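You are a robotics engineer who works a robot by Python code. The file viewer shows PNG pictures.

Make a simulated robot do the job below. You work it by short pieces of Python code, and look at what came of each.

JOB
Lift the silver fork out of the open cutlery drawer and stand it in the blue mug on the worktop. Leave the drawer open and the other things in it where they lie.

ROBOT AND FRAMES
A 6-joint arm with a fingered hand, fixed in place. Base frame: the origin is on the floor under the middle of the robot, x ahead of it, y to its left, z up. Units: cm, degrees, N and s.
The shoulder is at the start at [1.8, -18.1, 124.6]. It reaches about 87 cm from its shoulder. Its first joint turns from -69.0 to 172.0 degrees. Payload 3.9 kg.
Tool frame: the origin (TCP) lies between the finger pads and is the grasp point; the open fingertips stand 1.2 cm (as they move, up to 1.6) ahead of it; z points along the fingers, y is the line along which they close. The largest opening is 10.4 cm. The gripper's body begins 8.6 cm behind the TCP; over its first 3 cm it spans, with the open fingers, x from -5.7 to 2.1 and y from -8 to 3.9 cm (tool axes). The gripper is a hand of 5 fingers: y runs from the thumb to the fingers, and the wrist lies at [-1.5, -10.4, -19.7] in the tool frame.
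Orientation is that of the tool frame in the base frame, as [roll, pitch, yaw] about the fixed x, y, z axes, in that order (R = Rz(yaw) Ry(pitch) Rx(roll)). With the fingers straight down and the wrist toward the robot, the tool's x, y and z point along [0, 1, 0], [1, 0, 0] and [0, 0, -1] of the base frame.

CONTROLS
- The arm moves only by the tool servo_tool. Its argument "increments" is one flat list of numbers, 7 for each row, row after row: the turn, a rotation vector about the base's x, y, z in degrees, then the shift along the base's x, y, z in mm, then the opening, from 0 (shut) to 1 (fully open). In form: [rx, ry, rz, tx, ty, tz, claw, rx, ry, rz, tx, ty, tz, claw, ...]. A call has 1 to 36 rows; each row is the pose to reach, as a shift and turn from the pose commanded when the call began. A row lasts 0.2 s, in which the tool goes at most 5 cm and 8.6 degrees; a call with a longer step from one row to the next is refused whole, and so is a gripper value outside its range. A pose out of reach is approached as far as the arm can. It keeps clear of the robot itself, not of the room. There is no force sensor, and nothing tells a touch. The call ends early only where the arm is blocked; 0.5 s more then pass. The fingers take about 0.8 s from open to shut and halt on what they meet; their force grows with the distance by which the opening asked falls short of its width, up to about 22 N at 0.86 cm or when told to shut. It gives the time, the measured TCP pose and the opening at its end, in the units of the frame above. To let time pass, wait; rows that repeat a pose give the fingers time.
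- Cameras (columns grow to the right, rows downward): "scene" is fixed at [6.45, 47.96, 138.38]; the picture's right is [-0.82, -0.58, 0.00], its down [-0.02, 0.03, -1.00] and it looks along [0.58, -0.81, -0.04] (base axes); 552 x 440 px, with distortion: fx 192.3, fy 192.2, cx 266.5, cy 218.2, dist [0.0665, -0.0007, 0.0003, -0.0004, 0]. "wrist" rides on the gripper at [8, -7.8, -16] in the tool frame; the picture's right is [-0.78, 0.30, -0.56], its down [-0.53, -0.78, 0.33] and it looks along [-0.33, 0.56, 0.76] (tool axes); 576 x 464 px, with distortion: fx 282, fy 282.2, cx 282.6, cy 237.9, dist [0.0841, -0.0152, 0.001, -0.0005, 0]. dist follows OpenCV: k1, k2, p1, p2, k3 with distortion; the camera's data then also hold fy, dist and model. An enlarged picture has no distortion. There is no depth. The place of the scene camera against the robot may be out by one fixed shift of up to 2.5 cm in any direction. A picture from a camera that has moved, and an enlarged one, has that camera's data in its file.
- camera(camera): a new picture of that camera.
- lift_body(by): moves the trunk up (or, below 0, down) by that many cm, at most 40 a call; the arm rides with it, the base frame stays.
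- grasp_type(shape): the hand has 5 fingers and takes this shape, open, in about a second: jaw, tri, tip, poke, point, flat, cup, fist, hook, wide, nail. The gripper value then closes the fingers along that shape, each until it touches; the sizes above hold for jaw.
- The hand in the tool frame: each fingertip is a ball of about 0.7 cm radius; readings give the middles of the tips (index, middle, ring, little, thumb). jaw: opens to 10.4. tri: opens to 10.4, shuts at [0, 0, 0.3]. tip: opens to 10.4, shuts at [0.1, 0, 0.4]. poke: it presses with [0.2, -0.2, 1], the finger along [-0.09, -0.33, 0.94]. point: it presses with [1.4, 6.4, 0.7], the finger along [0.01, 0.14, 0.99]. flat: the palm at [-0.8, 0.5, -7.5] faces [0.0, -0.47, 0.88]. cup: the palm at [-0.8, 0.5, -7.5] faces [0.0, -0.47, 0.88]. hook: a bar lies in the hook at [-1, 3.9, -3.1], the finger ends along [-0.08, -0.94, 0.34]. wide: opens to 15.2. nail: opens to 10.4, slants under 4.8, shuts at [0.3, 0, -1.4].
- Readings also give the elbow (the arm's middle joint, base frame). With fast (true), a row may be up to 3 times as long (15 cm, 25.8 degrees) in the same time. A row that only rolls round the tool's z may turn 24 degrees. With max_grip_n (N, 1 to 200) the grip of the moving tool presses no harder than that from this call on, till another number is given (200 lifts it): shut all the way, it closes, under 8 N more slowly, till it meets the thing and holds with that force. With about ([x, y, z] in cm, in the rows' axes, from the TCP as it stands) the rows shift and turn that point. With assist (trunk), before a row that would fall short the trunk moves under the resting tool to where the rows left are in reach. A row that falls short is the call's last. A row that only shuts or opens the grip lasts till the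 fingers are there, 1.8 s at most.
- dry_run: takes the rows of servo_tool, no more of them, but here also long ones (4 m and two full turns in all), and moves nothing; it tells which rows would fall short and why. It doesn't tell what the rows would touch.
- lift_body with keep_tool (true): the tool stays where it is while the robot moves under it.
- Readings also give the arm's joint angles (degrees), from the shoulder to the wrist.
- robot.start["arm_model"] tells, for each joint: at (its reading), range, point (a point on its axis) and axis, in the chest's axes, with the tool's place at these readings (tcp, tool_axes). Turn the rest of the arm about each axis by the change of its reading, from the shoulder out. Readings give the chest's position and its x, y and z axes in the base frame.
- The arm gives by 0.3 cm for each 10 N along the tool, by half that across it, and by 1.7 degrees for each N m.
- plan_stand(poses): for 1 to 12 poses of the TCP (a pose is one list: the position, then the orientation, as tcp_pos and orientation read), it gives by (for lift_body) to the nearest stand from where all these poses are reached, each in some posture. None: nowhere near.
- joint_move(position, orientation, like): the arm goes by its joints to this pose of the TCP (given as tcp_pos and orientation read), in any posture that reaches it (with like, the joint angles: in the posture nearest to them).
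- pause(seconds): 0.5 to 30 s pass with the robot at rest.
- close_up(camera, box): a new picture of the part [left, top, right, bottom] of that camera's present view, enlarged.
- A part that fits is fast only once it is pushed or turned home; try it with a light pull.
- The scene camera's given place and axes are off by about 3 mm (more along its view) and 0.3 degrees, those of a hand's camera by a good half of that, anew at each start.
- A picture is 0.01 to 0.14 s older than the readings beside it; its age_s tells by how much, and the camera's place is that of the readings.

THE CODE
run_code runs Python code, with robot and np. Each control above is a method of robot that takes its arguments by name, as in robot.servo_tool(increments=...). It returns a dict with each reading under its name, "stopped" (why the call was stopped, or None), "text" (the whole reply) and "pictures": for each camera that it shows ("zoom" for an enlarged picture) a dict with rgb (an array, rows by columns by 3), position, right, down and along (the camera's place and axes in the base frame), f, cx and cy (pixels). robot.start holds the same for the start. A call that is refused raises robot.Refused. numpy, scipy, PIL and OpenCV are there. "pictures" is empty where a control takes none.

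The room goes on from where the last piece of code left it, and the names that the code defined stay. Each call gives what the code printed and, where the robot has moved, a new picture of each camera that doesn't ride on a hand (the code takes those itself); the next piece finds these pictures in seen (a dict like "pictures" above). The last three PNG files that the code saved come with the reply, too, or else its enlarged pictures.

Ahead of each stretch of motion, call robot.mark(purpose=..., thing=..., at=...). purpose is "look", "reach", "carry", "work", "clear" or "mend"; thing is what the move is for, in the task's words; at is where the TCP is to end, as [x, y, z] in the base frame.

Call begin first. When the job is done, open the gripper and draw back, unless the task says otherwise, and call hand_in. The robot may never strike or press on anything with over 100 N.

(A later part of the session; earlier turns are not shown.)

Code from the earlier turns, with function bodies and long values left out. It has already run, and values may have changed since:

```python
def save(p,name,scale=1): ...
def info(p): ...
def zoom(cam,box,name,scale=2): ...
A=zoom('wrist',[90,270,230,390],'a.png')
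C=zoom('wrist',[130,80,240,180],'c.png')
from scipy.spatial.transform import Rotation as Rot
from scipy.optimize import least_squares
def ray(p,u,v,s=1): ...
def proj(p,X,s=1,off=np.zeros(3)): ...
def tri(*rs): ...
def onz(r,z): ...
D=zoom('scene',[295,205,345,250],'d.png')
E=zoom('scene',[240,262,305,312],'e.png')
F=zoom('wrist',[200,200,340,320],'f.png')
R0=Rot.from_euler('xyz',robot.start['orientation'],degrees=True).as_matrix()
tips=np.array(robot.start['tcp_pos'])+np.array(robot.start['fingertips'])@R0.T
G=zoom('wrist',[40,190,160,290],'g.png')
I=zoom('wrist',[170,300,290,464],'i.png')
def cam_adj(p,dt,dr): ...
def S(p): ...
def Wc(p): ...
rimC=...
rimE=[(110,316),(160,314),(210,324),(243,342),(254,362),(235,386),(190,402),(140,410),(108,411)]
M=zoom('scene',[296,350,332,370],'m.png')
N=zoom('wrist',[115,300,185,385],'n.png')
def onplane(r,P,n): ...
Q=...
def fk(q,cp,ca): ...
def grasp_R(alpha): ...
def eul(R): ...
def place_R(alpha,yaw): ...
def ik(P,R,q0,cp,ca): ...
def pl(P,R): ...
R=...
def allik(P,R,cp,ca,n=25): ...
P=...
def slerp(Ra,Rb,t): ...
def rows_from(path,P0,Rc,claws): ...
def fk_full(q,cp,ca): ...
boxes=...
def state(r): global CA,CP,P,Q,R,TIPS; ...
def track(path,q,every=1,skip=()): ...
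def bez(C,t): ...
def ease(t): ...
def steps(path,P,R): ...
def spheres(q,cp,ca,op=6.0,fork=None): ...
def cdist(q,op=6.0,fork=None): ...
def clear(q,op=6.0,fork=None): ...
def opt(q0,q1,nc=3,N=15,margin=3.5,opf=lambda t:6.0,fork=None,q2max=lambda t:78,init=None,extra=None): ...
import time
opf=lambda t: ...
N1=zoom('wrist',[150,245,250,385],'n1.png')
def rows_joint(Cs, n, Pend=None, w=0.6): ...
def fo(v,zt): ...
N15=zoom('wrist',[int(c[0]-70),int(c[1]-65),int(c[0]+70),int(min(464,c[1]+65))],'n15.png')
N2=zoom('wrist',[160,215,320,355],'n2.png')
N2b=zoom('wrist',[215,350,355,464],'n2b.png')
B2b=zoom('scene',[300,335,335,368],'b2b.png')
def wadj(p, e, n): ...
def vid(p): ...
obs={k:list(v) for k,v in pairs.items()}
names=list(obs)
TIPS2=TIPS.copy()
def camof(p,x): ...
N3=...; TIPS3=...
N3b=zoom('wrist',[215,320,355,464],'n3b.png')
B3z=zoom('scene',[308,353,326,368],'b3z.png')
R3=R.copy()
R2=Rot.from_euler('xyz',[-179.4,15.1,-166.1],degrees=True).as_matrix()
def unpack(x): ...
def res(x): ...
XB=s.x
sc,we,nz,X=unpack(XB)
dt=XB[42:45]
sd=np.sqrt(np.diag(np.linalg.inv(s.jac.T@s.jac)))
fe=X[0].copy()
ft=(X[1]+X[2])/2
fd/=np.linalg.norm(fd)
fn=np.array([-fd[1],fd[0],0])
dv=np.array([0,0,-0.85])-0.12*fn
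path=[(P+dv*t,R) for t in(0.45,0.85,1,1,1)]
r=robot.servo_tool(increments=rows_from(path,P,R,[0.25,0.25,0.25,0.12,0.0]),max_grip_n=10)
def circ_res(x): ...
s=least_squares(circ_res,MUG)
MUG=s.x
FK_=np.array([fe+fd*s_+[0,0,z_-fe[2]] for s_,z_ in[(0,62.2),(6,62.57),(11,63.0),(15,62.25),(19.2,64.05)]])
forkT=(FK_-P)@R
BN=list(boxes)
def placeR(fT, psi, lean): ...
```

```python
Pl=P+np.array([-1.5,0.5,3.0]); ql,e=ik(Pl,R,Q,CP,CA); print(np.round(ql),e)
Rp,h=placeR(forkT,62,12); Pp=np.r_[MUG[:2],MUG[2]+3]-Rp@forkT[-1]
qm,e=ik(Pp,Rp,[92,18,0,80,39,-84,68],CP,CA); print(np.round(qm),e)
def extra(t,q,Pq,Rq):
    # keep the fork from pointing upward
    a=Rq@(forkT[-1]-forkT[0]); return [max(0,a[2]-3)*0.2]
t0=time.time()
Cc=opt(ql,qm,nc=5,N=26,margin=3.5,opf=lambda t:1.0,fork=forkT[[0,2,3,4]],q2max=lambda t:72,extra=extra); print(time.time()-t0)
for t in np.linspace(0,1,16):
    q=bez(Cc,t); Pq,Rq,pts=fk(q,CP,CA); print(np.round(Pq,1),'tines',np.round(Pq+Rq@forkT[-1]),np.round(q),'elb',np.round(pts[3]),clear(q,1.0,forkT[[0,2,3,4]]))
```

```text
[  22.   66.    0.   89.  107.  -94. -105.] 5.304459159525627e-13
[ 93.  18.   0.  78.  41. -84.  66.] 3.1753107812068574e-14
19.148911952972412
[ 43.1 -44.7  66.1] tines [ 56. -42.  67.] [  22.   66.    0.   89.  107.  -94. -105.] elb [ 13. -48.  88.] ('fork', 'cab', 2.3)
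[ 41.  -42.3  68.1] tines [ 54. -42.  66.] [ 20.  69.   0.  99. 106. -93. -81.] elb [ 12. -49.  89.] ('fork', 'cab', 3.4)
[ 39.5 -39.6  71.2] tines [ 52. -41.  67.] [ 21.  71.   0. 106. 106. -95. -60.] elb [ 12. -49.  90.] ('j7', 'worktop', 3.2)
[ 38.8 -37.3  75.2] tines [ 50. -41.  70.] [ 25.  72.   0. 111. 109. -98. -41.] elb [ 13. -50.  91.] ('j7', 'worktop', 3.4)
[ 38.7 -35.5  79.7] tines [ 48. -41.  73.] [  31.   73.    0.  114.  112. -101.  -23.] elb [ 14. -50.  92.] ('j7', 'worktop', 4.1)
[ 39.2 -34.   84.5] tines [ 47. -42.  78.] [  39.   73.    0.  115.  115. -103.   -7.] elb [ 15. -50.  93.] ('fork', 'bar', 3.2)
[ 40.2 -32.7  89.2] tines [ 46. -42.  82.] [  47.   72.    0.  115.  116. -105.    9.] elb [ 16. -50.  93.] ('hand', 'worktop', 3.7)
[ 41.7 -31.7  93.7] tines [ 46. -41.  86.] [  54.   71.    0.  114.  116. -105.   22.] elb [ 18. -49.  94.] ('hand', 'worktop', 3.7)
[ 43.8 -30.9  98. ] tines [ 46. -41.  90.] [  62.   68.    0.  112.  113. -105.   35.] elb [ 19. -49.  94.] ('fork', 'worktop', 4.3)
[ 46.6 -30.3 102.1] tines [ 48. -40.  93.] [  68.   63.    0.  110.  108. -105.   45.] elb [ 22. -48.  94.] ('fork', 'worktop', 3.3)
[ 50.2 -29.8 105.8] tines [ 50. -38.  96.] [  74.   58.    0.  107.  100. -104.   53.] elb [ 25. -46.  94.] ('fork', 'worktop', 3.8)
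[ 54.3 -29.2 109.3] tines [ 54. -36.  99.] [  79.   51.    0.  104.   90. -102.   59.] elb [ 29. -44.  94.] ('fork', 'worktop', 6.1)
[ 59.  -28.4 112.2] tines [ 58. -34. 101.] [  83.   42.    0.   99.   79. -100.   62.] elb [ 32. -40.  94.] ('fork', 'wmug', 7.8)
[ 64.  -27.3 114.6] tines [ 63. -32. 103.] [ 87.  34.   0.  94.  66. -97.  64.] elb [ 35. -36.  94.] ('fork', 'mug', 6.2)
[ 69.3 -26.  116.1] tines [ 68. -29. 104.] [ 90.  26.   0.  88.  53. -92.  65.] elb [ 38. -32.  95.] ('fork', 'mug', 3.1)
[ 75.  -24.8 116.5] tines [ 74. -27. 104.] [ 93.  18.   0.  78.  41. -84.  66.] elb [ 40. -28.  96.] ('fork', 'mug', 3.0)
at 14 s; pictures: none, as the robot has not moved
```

```python
robot.mark(purpose='carry',thing='silver fork',at=[74.0,-26.6,105.0])
path=[(P+np.array(d),R) for d in([0,0,0.4],[0,0,1.1],[-0.3,0.1,1.9],[-0.9,0.3,2.6],[-1.5,0.5,3.0])]
r=robot.servo_tool(increments=rows_from(path,P,R,0.0)); print(r['text']); state(r)
N5=zoom('wrist',[190,215,330,345],'n5.png'); B5=zoom('scene',[280,330,336,370],'b5.png'); N5b=zoom('wrist',[250,300,410,430],'n5b.png')
```

```text
t: 15.2
tcp_pos: [43.21, -44.87, 65.81]
orientation: [177.7, 11.6, -167.3]
grip_width: 0.0
shape: tri
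fingertips: [[0.92, 0.52, 0.32], [-0.92, 0.17, 0.24], [-2.57, -0.53, -6.41], [-3.69, -0.6, -7.05], [0.04, -0.49, 0.24]]
joint angles: [21.7, 66.6, 0.0, 89.7, 107.2, -93.6, -103.8]
elbow: [12.59, -48.45, 87.54]
joints allow a turn about the tool's z of: [30.0, -20.0]
trunk travel left (down, up): [-13.0, 32.7]
chest position: [4.56, -0.41, 101.57]
chest axes: [[0.9605, 0.0012, -0.2782], [0.0, 1.0, 0.0041], [0.2782, -0.004, 0.9605]]
n5.png {'position': array([ 34.39, -55.48,  79.76]), 'right': array([0.57, 0.41, 0.71]), 'down': array([ 0.75, -0.61, -0.25]), 'along': array([ 0.34,  0.68, -0.65]), 'f': 1011.3, 'cx': 367.6, 'cy': 81.8, 'age_s': 0.025} (461, 576, 3)
b5.png {'position': array([  6.45,  47.96, 138.38]), 'right': array([-0.82, -0.58,  0.  ]), 'down': array([-0.02,  0.03, -1.  ]), 'along': array([ 0.58, -0.81, -0.04]), 'f': 1948.4, 'cx': -132.2, 'cy': -1069.4, 'age_s': 0.042} (443, 552, 3)
n5b.png {'position': array([ 34.39, -55.48,  79.76]), 'right': array([0.57, 0.41, 0.71]), 'down': array([ 0.75, -0.61, -0.25]), 'along': array([ 0.34,  0.68, -0.65]), 'f': 1031.7, 'cx': 118.6, 'cy': -219.6, 'age_s': 0.025} (461, 576, 3)
at 15 s; pictures: scene, n5.png, b5.png, n5b.png
```

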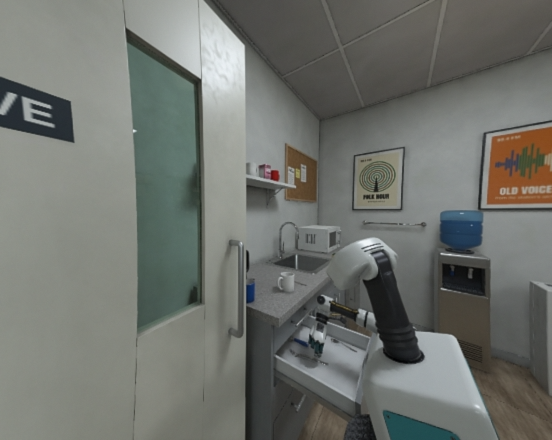

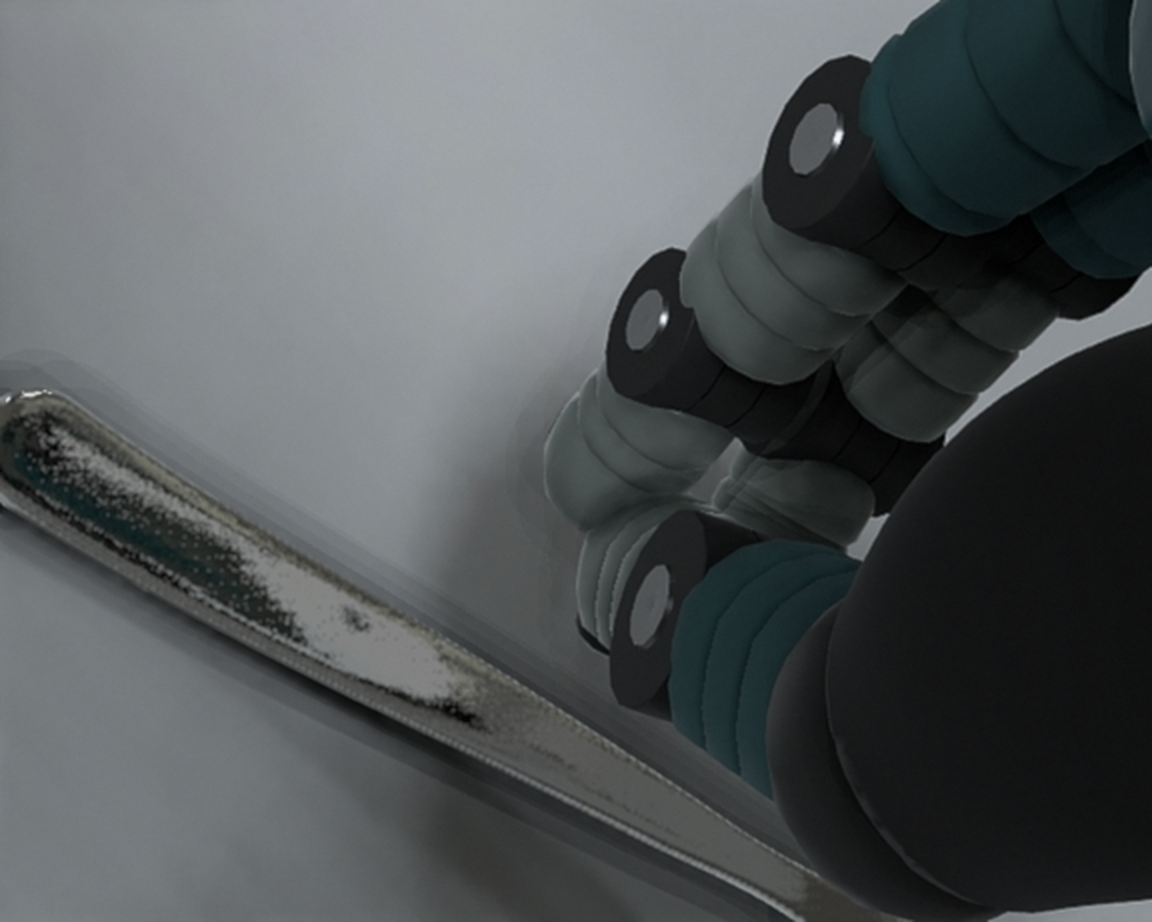

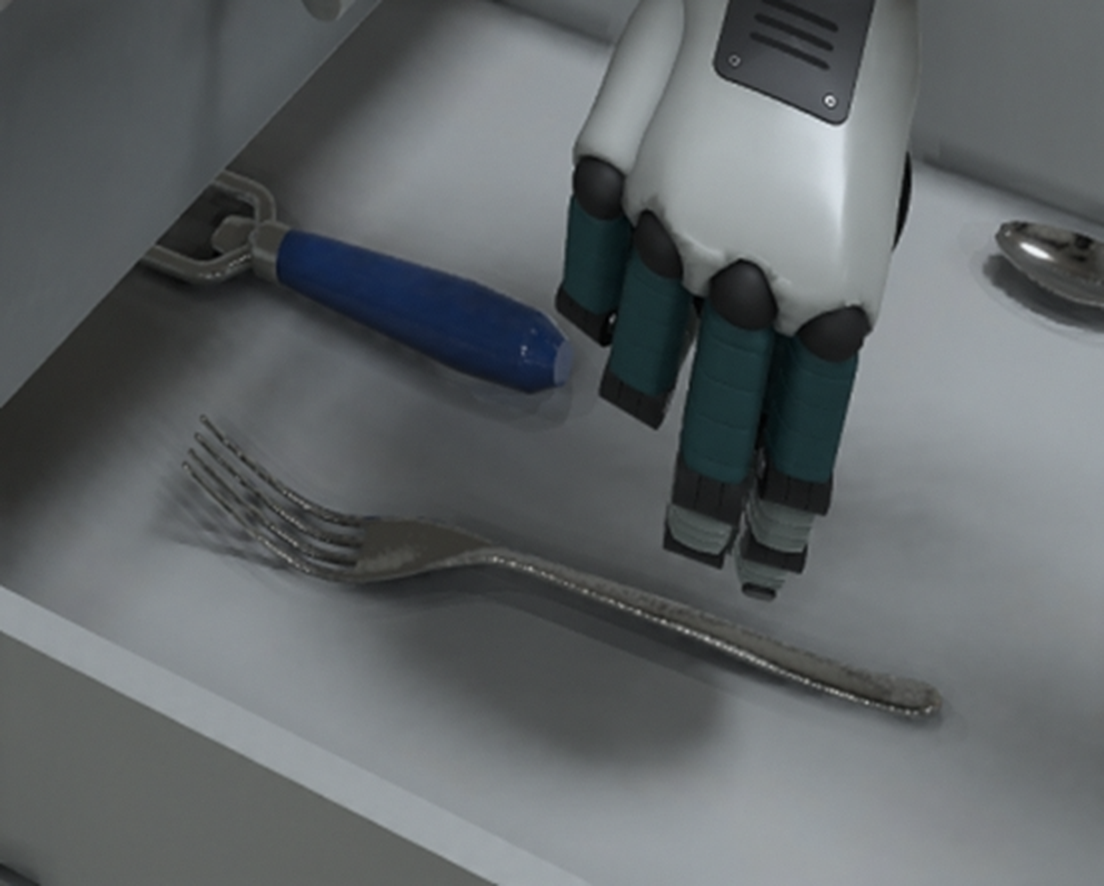

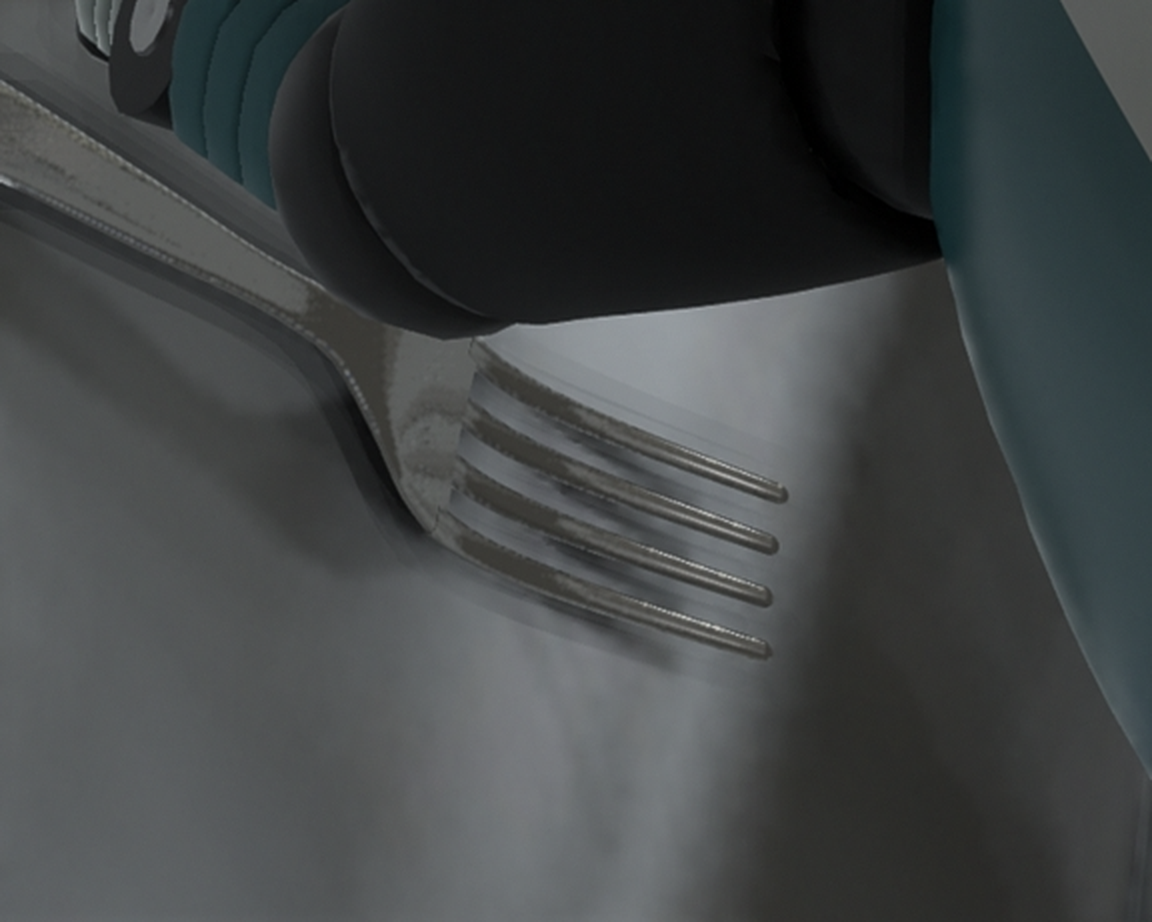

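```python
robot.mark(purpose='mend',thing='silver fork',at=[45.5,-45.3,61.5])
r=robot.grasp_type(shape='nail'); print(r['text']); state(r)
W6=robot.camera(camera='wrist')['pictures']['wrist']; save(W6,'w6.png',2); B6=zoom('scene',[280,320,346,378],'b6.png'); N6=zoom('wrist',[170,240,370,400],'n6.png')
```

```text
t: 16.1
tcp_pos: [43.12, -44.91, 65.91]
orientation: [177.7, 11.6, -167.3]
grip_width: 9.64
shape: nail
fingertips: [[0.09, 5.55, 0.3], [-0.85, -0.4, -4.68], [-2.46, -0.67, -5.81], [-3.68, -0.77, -6.5], [0.04, -5.62, 0.27]]
joint angles: [21.6, 66.7, 0.0, 89.9, 107.3, -93.5, -103.7]
elbow: [12.4, -48.6, 87.97]
trunk travel left (down, up): [-13.0, 32.7]
chest position: [4.56, -0.41, 101.57]
chest axes: [[0.9605, 0.0011, -0.2781], [0.0, 1.0, 0.0042], [0.2781, -0.004, 0.9605]]
b6.png {'position': array([  6.45,  47.96, 138.38]), 'right': array([-0.82, -0.58,  0.  ]), 'down': array([-0.02,  0.03, -1.  ]), 'along': array([ 0.58, -0.81, -0.04]), 'f': 1567.6, 'cx': -92.1, 'cy': -807.1, 'age_s': 0.046} (443, 552, 3)
n6.png {'position': array([ 34.3 , -55.43,  79.75]), 'right': array([0.57, 0.41, 0.71]), 'down': array([ 0.75, -0.61, -0.25]), 'along': array([ 0.33,  0.68, -0.65]), 'f': 820.8, 'cx': 323.3, 'cy': -2.3, 'age_s': 0.029} (461, 576, 3)
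at 17 s; pictures: scene, w6.png, b6.png, n6.png
```

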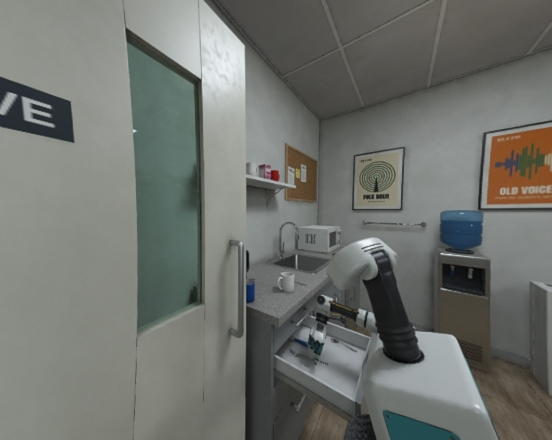

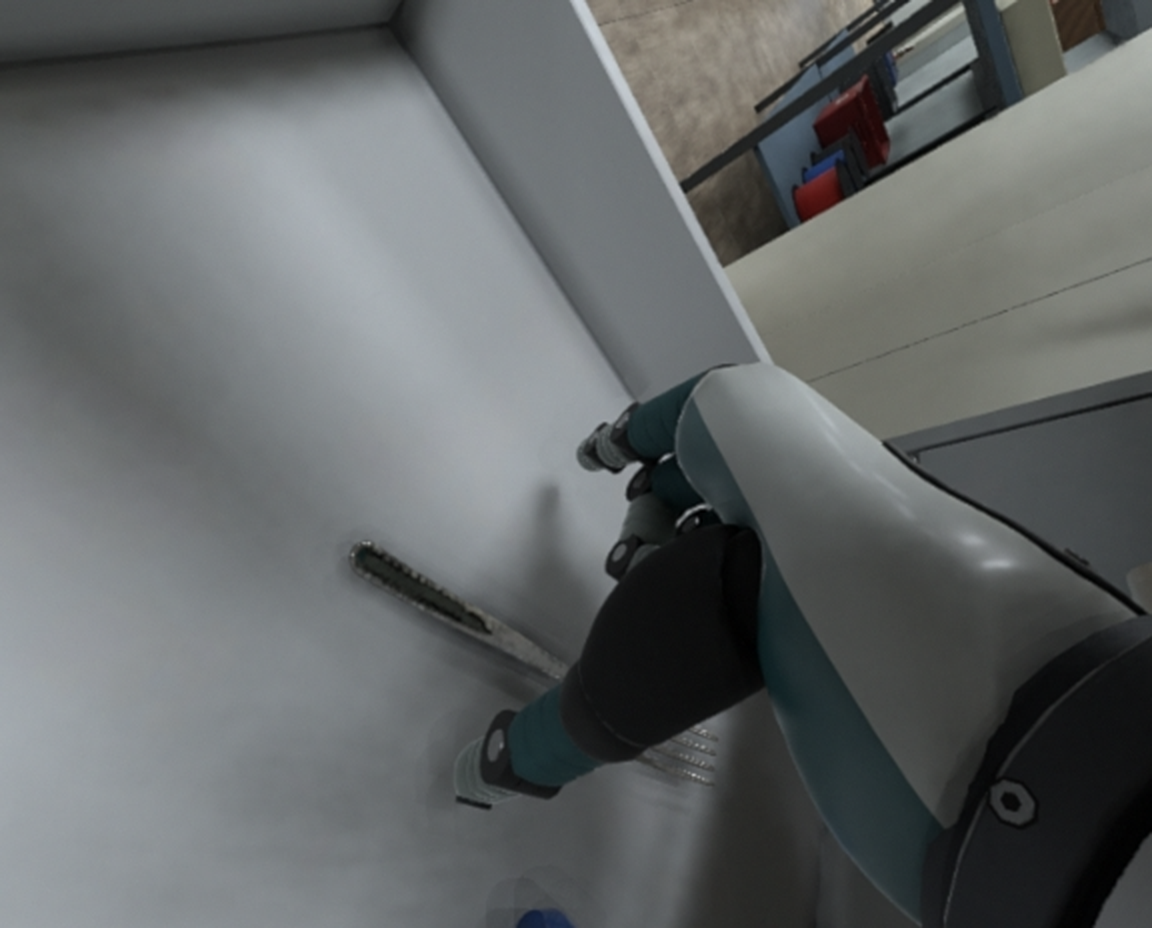

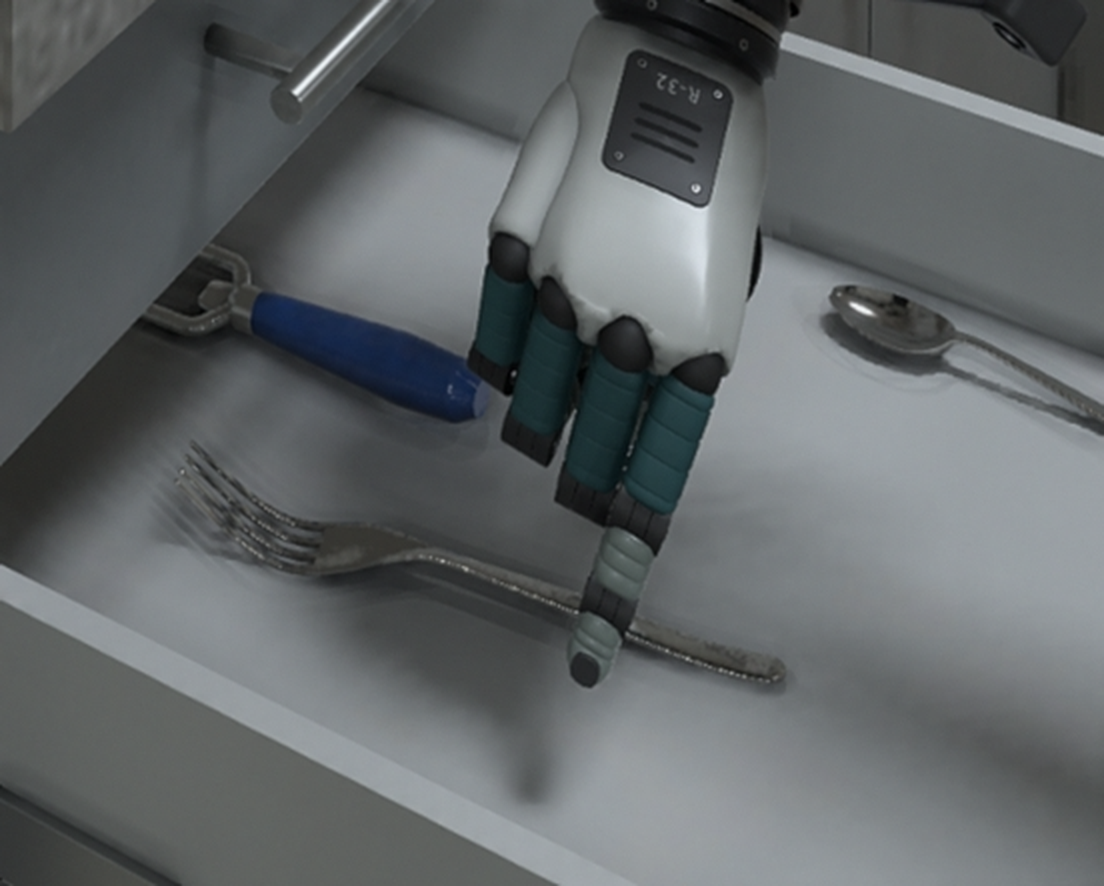

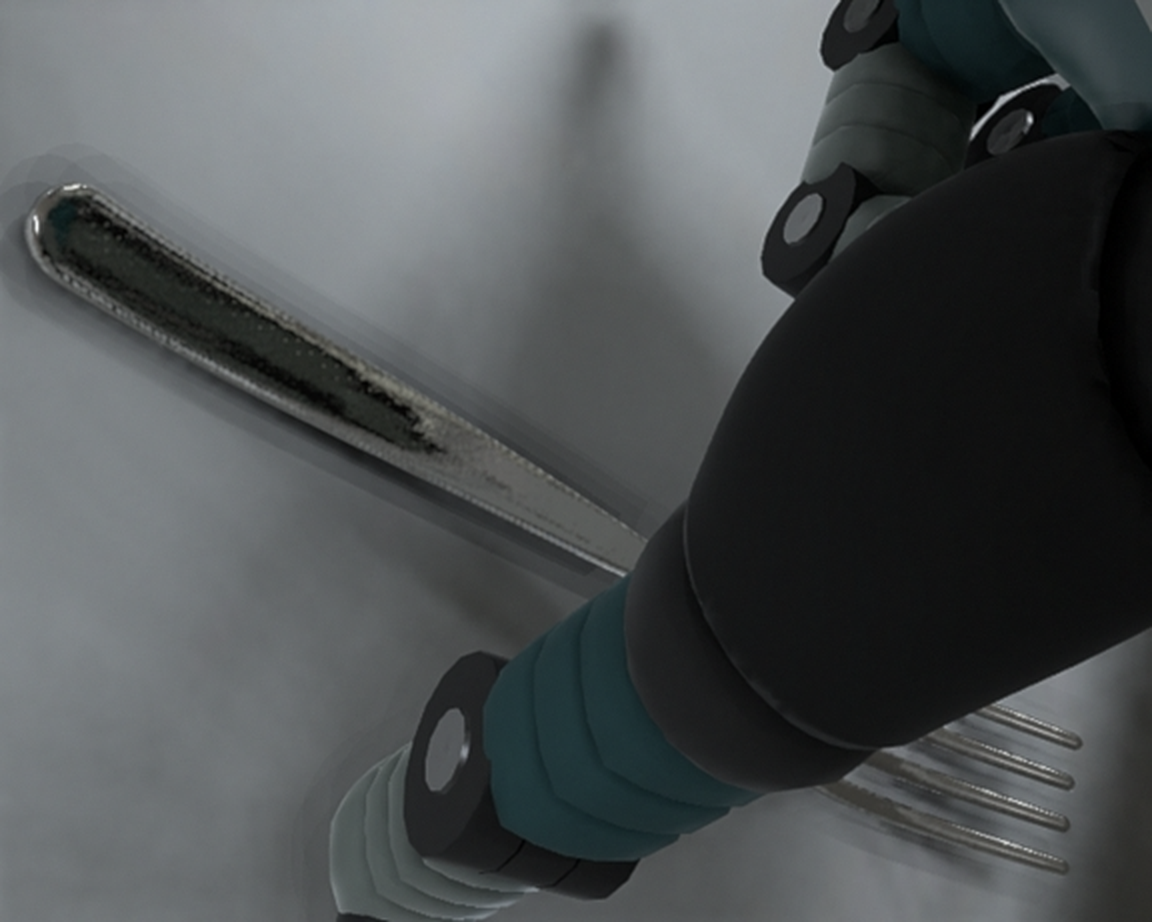

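```python
def Wf(p): return wadj(p,we,np.zeros(6))
def Sf(p): return cam_adj(p,sc[:3],sc[3:])
e5=tri(ray(Wf(N6),37,200,2),ray(Sf(B5),940,701,2)); print('end',e5)
tL=tri(ray(Wf(N5b),784,492,2),ray(Sf(B5),184,465,2)); tR=tri(ray(Wf(N5b),767,650,2),ray(Sf(B5),204,418,2)); print(tL,tR)
fe=e5[0].copy(); ft=(tL[0]+tR[0])/2; fd=ft-fe; fd[2]=0; fd/=np.linalg.norm(fd); fn=np.array([-fd[1],fd[0],0]); print(fe,ft,np.degrees(np.arctan2(fd[1],fd[0])))
Rn=grasp_R(14)
pinch=fe+fd*7.0-0.1*fn; pinch[2]=62.45
Pn=pinch-Rn@np.array([0.3,0,-1.4]); print('final TCP guess',Pn)
q,e=ik(Pn,Rn,Q,CP,CA); print(np.round(q),e,clear(q,1.5))
d,sp=cdist(q,2); print(sorted([(round(float(d[i].min()),1),sp[i][0],BN[d[i].argmin()]) for i in range(len(sp))])[:6])
Pa=Pn-Rn[:,2]*2.4
path=[(P+(Pa-P)*ease(t),slerp(R,Rn,ease(t))) for t in np.linspace(0,1,6)[1:]]
rows=rows_from(path,P,R,[0.7,0.5,0.35,0.25,0.22]); dr=robot.dry_run(increments=rows)['text']; print(Pa,dr)
```

```text
end (array([ 38.47, -47.15,  62.42]), [0.14, 0.14])
(array([ 57.05, -41.58,  63.98]), [0.09, 0.09]) (array([ 57.48, -43.47,  63.99]), [0.09, 0.09])
[ 38.47 -47.15  62.42] [ 57.27 -42.53  63.98] 13.822136433001488
final TCP guess [ 45.9  -45.43  61.16]
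[  29.   55.    0.   80.   93.  -98. -111.] 7.161145087047232e-11 ('hand', 'floor', -1.4)
[(-1.4, 'hand', 'floor'), (-0.6, 'hand', 'floor'), (1.3, 'hand', 'floor'), (1.5, 'j7', 'bar'), (1.7, 'j6', 'worktop'), (1.7, 'j7', 'bar')]
[ 45.34 -45.56  63.49] every row is in reach
fingertips at the last pose, as now bent (base frame): [[43.9, -39.9, 63.1], [45.1, -45.9, 68.2], [46.5, -45.9, 69.5], [47.5, -45.8, 70.4], [46.7, -51.3, 63.3]]
at 17 s; pictures: scene
```

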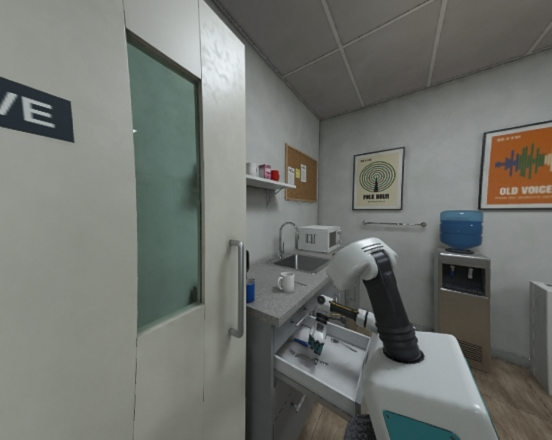

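```python
path=[(P+(Pa-P)*t,slerp(R,Rn,t)) for t in (0.08,0.28,0.58,0.86,1.0)]
rows=rows_from(path,P,R,[0.7,0.48,0.32,0.24,0.23])
robot.mark(purpose='mend',thing='silver fork',at=[float(v) for v in Pn])
r=robot.servo_tool(increments=rows); print(r['text']); state(r); print(TIPS)
N7=zoom('wrist',[190,215,350,355],'n7.png'); B7=zoom('scene',[298,340,333,372],'b7.png')
print([(round((t-fe)@fd,2),round((t-fe)@fn,2)) for t in TIPS[[0,4]]], proj(Wf(N7),TIPS[[0,4]],2),proj(Sf(B7),TIPS[[0,4]],2))
```

```text
t: 18.0
tcp_pos: [45.38, -45.51, 63.36]
orientation: [179.7, 13.8, -166.2]
grip_width: 2.88
shape: nail
fingertips: [[0.21, 1.87, -1.28], [-0.85, -0.4, -4.68], [-2.51, -0.76, -5.53], [-3.68, -0.93, -6.05], [0.1, -2.37, -1.47]]
joint angles: [26.8, 59.1, 0.0, 85.0, 97.8, -96.7, -107.4]
elbow: [14.26, -46.6, 84.35]
joints allow a turn about the tool's z of: [50.0, -20.0]
trunk travel left (down, up): [-13.0, 32.7]
chest position: [4.57, -0.41, 101.57]
chest axes: [[0.9605, 0.0011, -0.2783], [0.0, 1.0, 0.0041], [0.2783, -0.0039, 0.9605]]
[[ 44.44 -43.82  64.56]
 [ 45.2  -45.99  68.11]
 [ 46.66 -46.01  69.33]
 [ 47.68 -45.94  70.11]
 [ 45.52 -47.93  64.75]]
n7.png {'position': array([ 36.  , -55.91,  77.23]), 'right': array([0.53, 0.43, 0.73]), 'down': array([ 0.77, -0.61, -0.2 ]), 'along': array([ 0.36,  0.66, -0.66]), 'f': 941.0, 'cx': 328.9, 'cy': 76.1, 'age_s': 0.049} (461, 576, 3)
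b7.png {'position': array([  6.45,  47.96, 138.38]), 'right': array([-0.82, -0.58,  0.  ]), 'down': array([-0.02,  0.03, -1.  ]), 'along': array([ 0.58, -0.81, -0.04]), 'f': 2862.7, 'cx': -429.2, 'cy': -1757.1, 'age_s': 0.099} (443, 552, 3)
[(np.float64(6.59), np.float64(1.81)), (np.float64(6.65), np.float64(-2.43))] [[711.69 302.35]
 [599.55 695.82]] [[512.88 509.62]
 [543.27 334.36]]
at 18 s; pictures: scene, n7.png, b7.png
```

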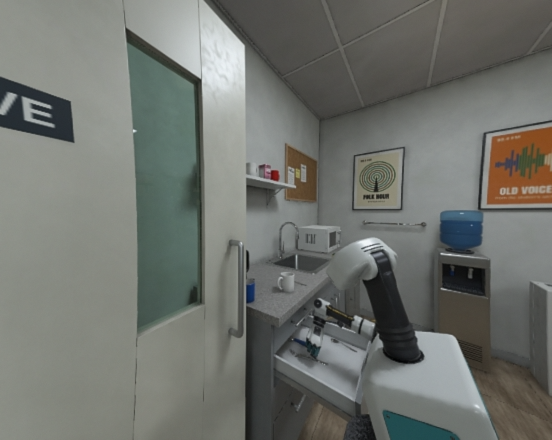

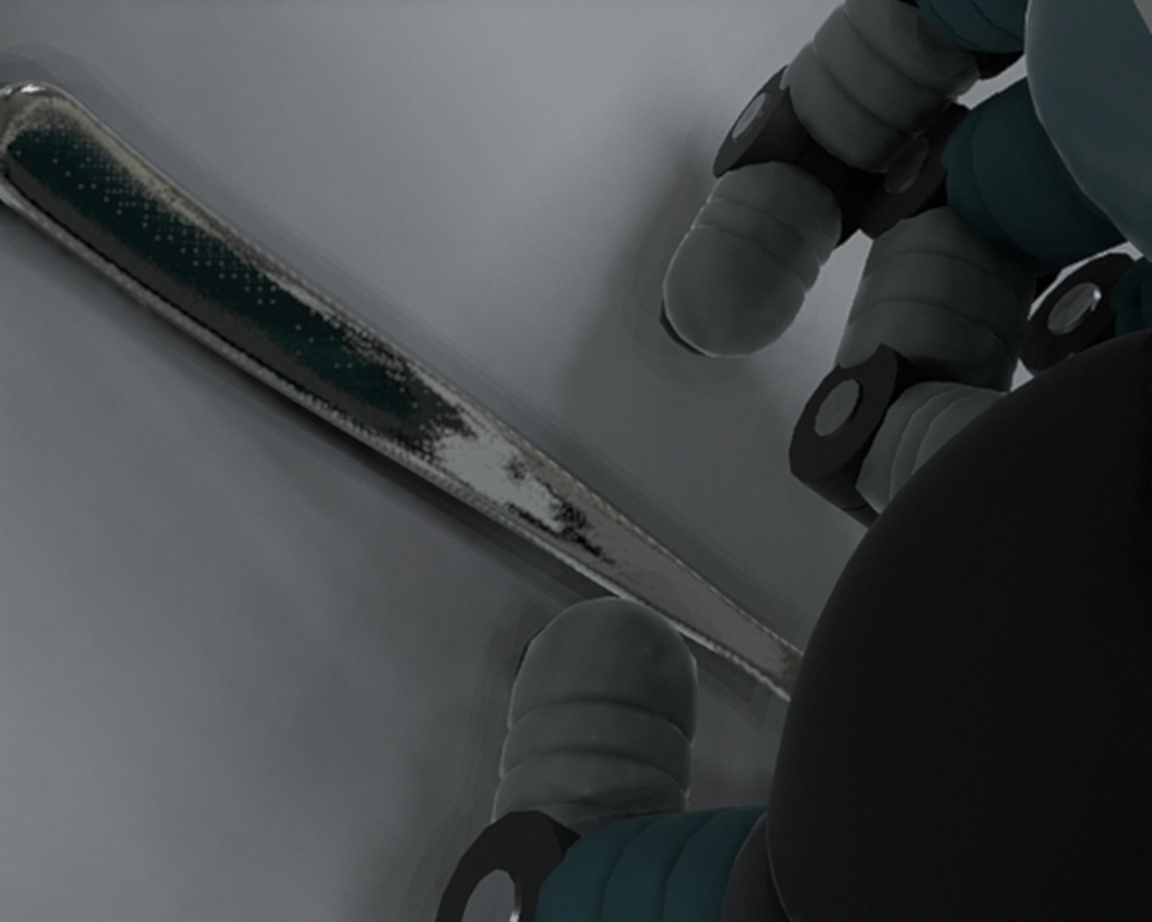

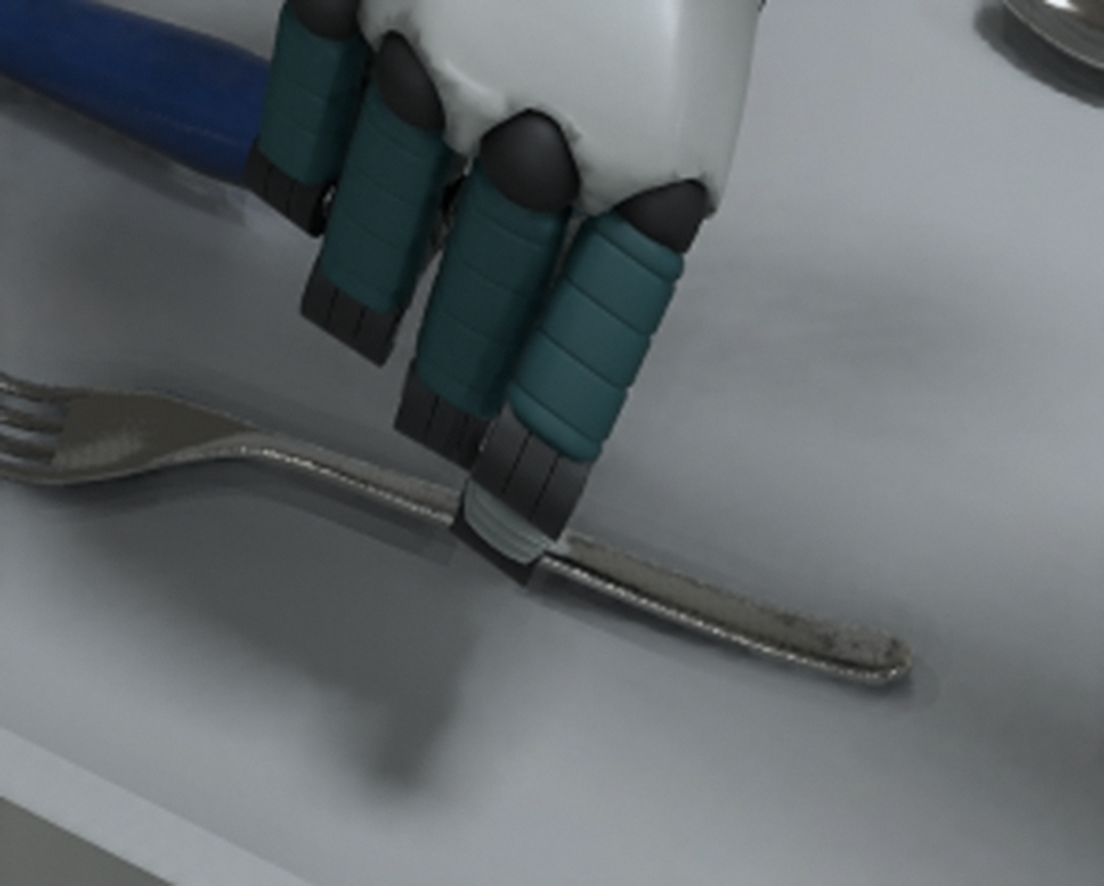

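```python
ns=[]
for (u,v),z_ in zip([(500,472),(600,541),(700,610)],[62.5,62.62,62.72]):
    Pq=onz(ray(Wf(N7),u,v,2),z_); ns.append((Pq-fe)@fn); print(round((Pq-fe)@fd,2),round(ns[-1],2))
for (u,v),z_ in zip([(600,565),(400,487)],[62.55,62.8]):
    Pq=onz(ray(Sf(B7),u,v,2),z_); print('scene',round((Pq-fe)@fd,2),round((Pq-fe)@fn,2))
mid=TIPS[[0,4]].mean(0); midT=R.T@(mid-P)
Rn2=Rot.from_rotvec(fd*np.radians(1.8)).as_matrix()@R
tgt=fe+fd*7.0+fn*(np.mean(ns)-0.05); tgt[2]=62.52
Pn=tgt-Rn2@midT; print(Pn,Pn+np.array(r['fingertips'])[[0,4]]@Rn2.T)
path=[(P+(Pn-P)*t,slerp(R,Rn2,min(1,t*1.4))) for t in (0.3,0.65,0.88,1.0)]
robot.mark(purpose='mend',thing='silver fork',at=[float(v) for v in Pn])
r=robot.servo_tool(increments=rows_from(path,P,R,0.23)); print(r['text']); state(r); print(TIPS[[0,4]])
N8=zoom('wrist',[220,225,340,325],'n8.png'); B8=zoom('scene',[305,350,328,370],'b8.png')
```

```text
6.4 -0.08
7.88 -0.07
9.49 -0.04
scene 5.35 -0.11
scene 8.84 -0.36
[ 45.69 -45.19  61.23] [[ 44.76 -43.54  62.49]
 [ 45.84 -47.65  62.55]]
t: 19.2
tcp_pos: [45.5, -45.18, 61.33]
orientation: [178.3, 13.8, -166.7]
grip_width: 2.43
shape: nail
fingertips: [[0.29, 1.98, -1.38], [-0.85, -0.4, -4.68], [-2.48, -0.71, -5.66], [-3.62, -0.89, -6.2], [0.18, -1.99, -1.58]]
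joint angles: [28.3, 55.4, 0.0, 81.4, 95.2, -98.0, -109.8]
elbow: [15.03, -45.52, 82.93]
joints allow a turn about the tool's z of: [60.0, -20.0]
trunk travel left (down, up): [-13.0, 32.7]
chest position: [4.58, -0.4, 101.57]
chest axes: [[0.9605, 0.0011, -0.2784], [0.0, 1.0, 0.0041], [0.2784, -0.0039, 0.9605]]
[[ 44.45 -43.44  62.66]
 [ 45.45 -47.29  62.76]]
n8.png {'position': array([ 36.29, -55.76,  74.95]), 'right': array([0.54, 0.41, 0.73]), 'down': array([ 0.77, -0.6 , -0.22]), 'along': array([ 0.35,  0.68, -0.64]), 'f': 1310.6, 'cx': 299.9, 'cy': 59.6, 'age_s': 0.019} (461, 576, 3)
b8.png {'position': array([  6.45,  47.96, 138.38]), 'right': array([-0.82, -0.58,  0.  ]), 'down': array([-0.02,  0.03, -1.  ]), 'along': array([ 0.58, -0.81, -0.04]), 'f': 3294.2, 'cx': -550.2, 'cy': -2118.9, 'age_s': 0.103} (443, 552, 3)
at 19 s; pictures: scene, n8.png, b8.png
```

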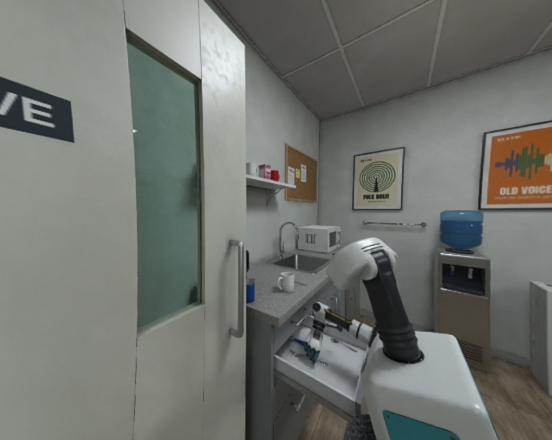

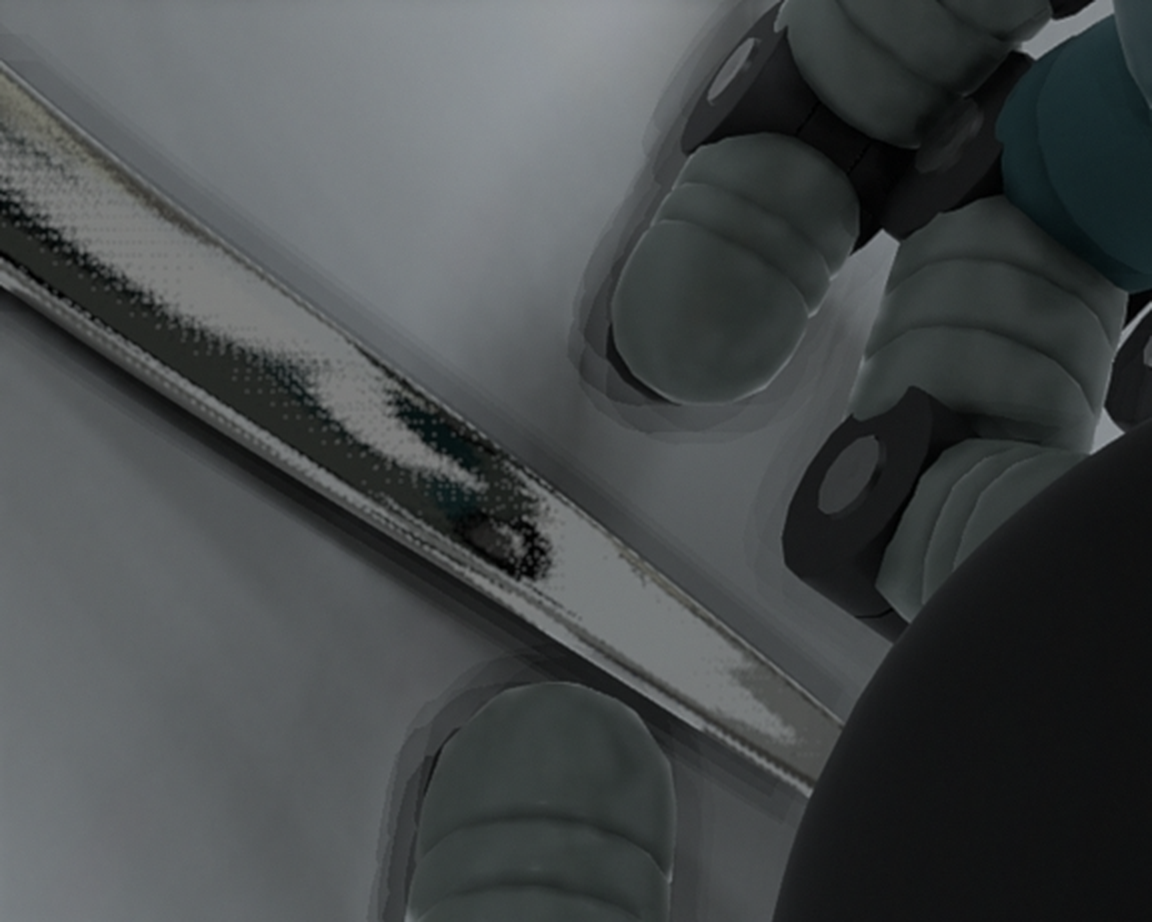

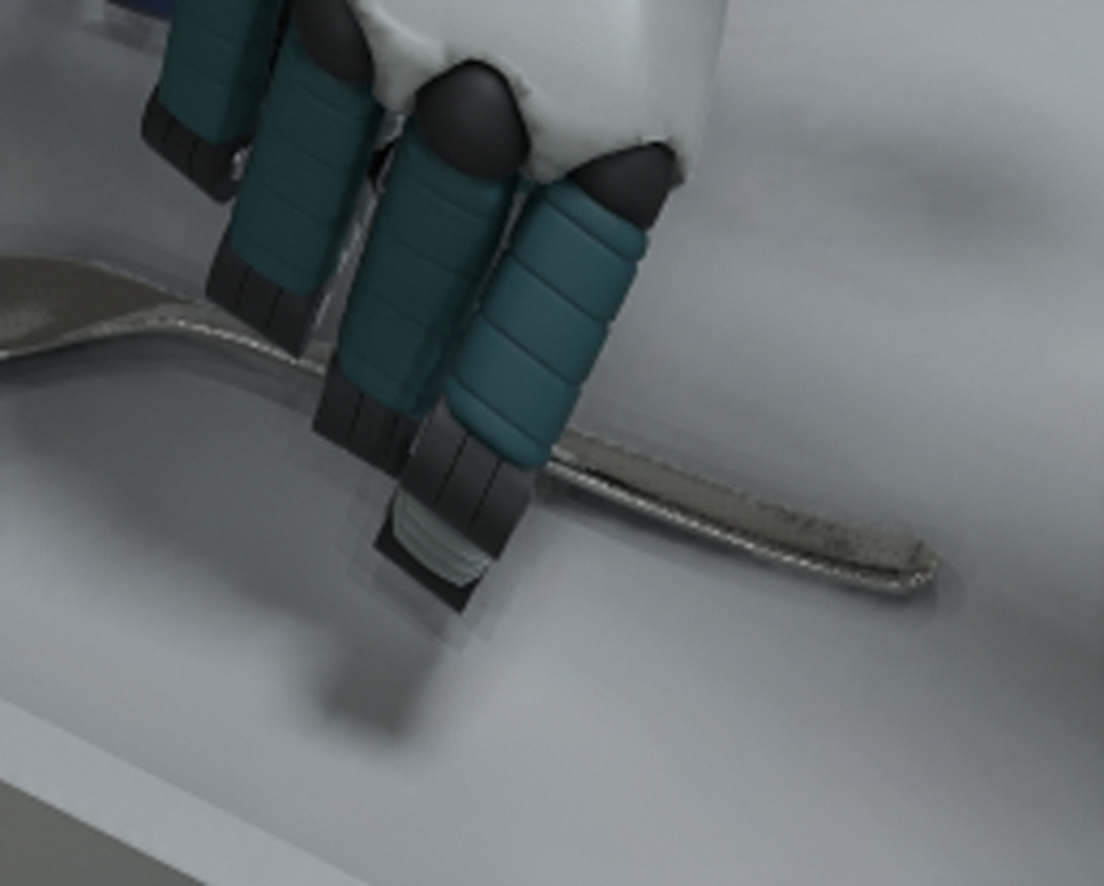

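```python
dv=np.array([0.1,0.02,-0.14])
robot.mark(purpose='mend',thing='silver fork',at=[float(v) for v in P+dv])
r=robot.servo_tool(increments=rows_from([(P+dv,R),(P+dv,R)],P,R,[0.23,0.0]),max_grip_n=6); print(r['text']); state(r); print(TIPS[[0,4]])
N9=zoom('wrist',[220,225,340,325],'n9.png'); B9=zoom('scene',[280,335,336,375],'b9.png')
```

```text
t: 21.1
tcp_pos: [45.63, -44.97, 61.22]
orientation: [178.3, 13.8, -166.7]
grip_width: 0.3
shape: nail
fingertips: [[0.42, 0.75, -1.23], [-0.87, -0.41, -5.29], [-2.55, -0.71, -6.05], [-3.61, -0.66, -6.68], [0.26, -1.16, -1.48]]
joint angles: [28.7, 55.0, 0.0, 81.1, 94.6, -98.2, -109.9]
elbow: [15.35, -45.41, 82.69]
joints allow a turn about the tool's z of: [70.0, -20.0]
trunk travel left (down, up): [-13.0, 32.7]
chest position: [4.56, -0.39, 101.58]
chest axes: [[0.9605, 0.0011, -0.2782], [0.0, 1.0, 0.0039], [0.2782, -0.0037, 0.9605]]
[[ 44.78 -44.44  62.34]
 [ 45.33 -46.28  62.56]]
n9.png {'position': array([ 36.35, -55.63,  74.78]), 'right': array([0.54, 0.41, 0.73]), 'down': array([ 0.76, -0.61, -0.22]), 'along': array([ 0.35,  0.68, -0.64]), 'f': 1310.6, 'cx': 299.9, 'cy': 59.6, 'age_s': 0.024} (461, 576, 3)
b9.png {'position': array([  6.45,  47.96, 138.38]), 'right': array([-0.82, -0.58,  0.  ]), 'down': array([-0.02,  0.03, -1.  ]), 'along': array([ 0.58, -0.81, -0.04]), 'f': 1951.1, 'cx': -132.4, 'cy': -1117.6, 'age_s': 0.075} (443, 552, 3)
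at 21 s; pictures: scene, n9.png, b9.png
```

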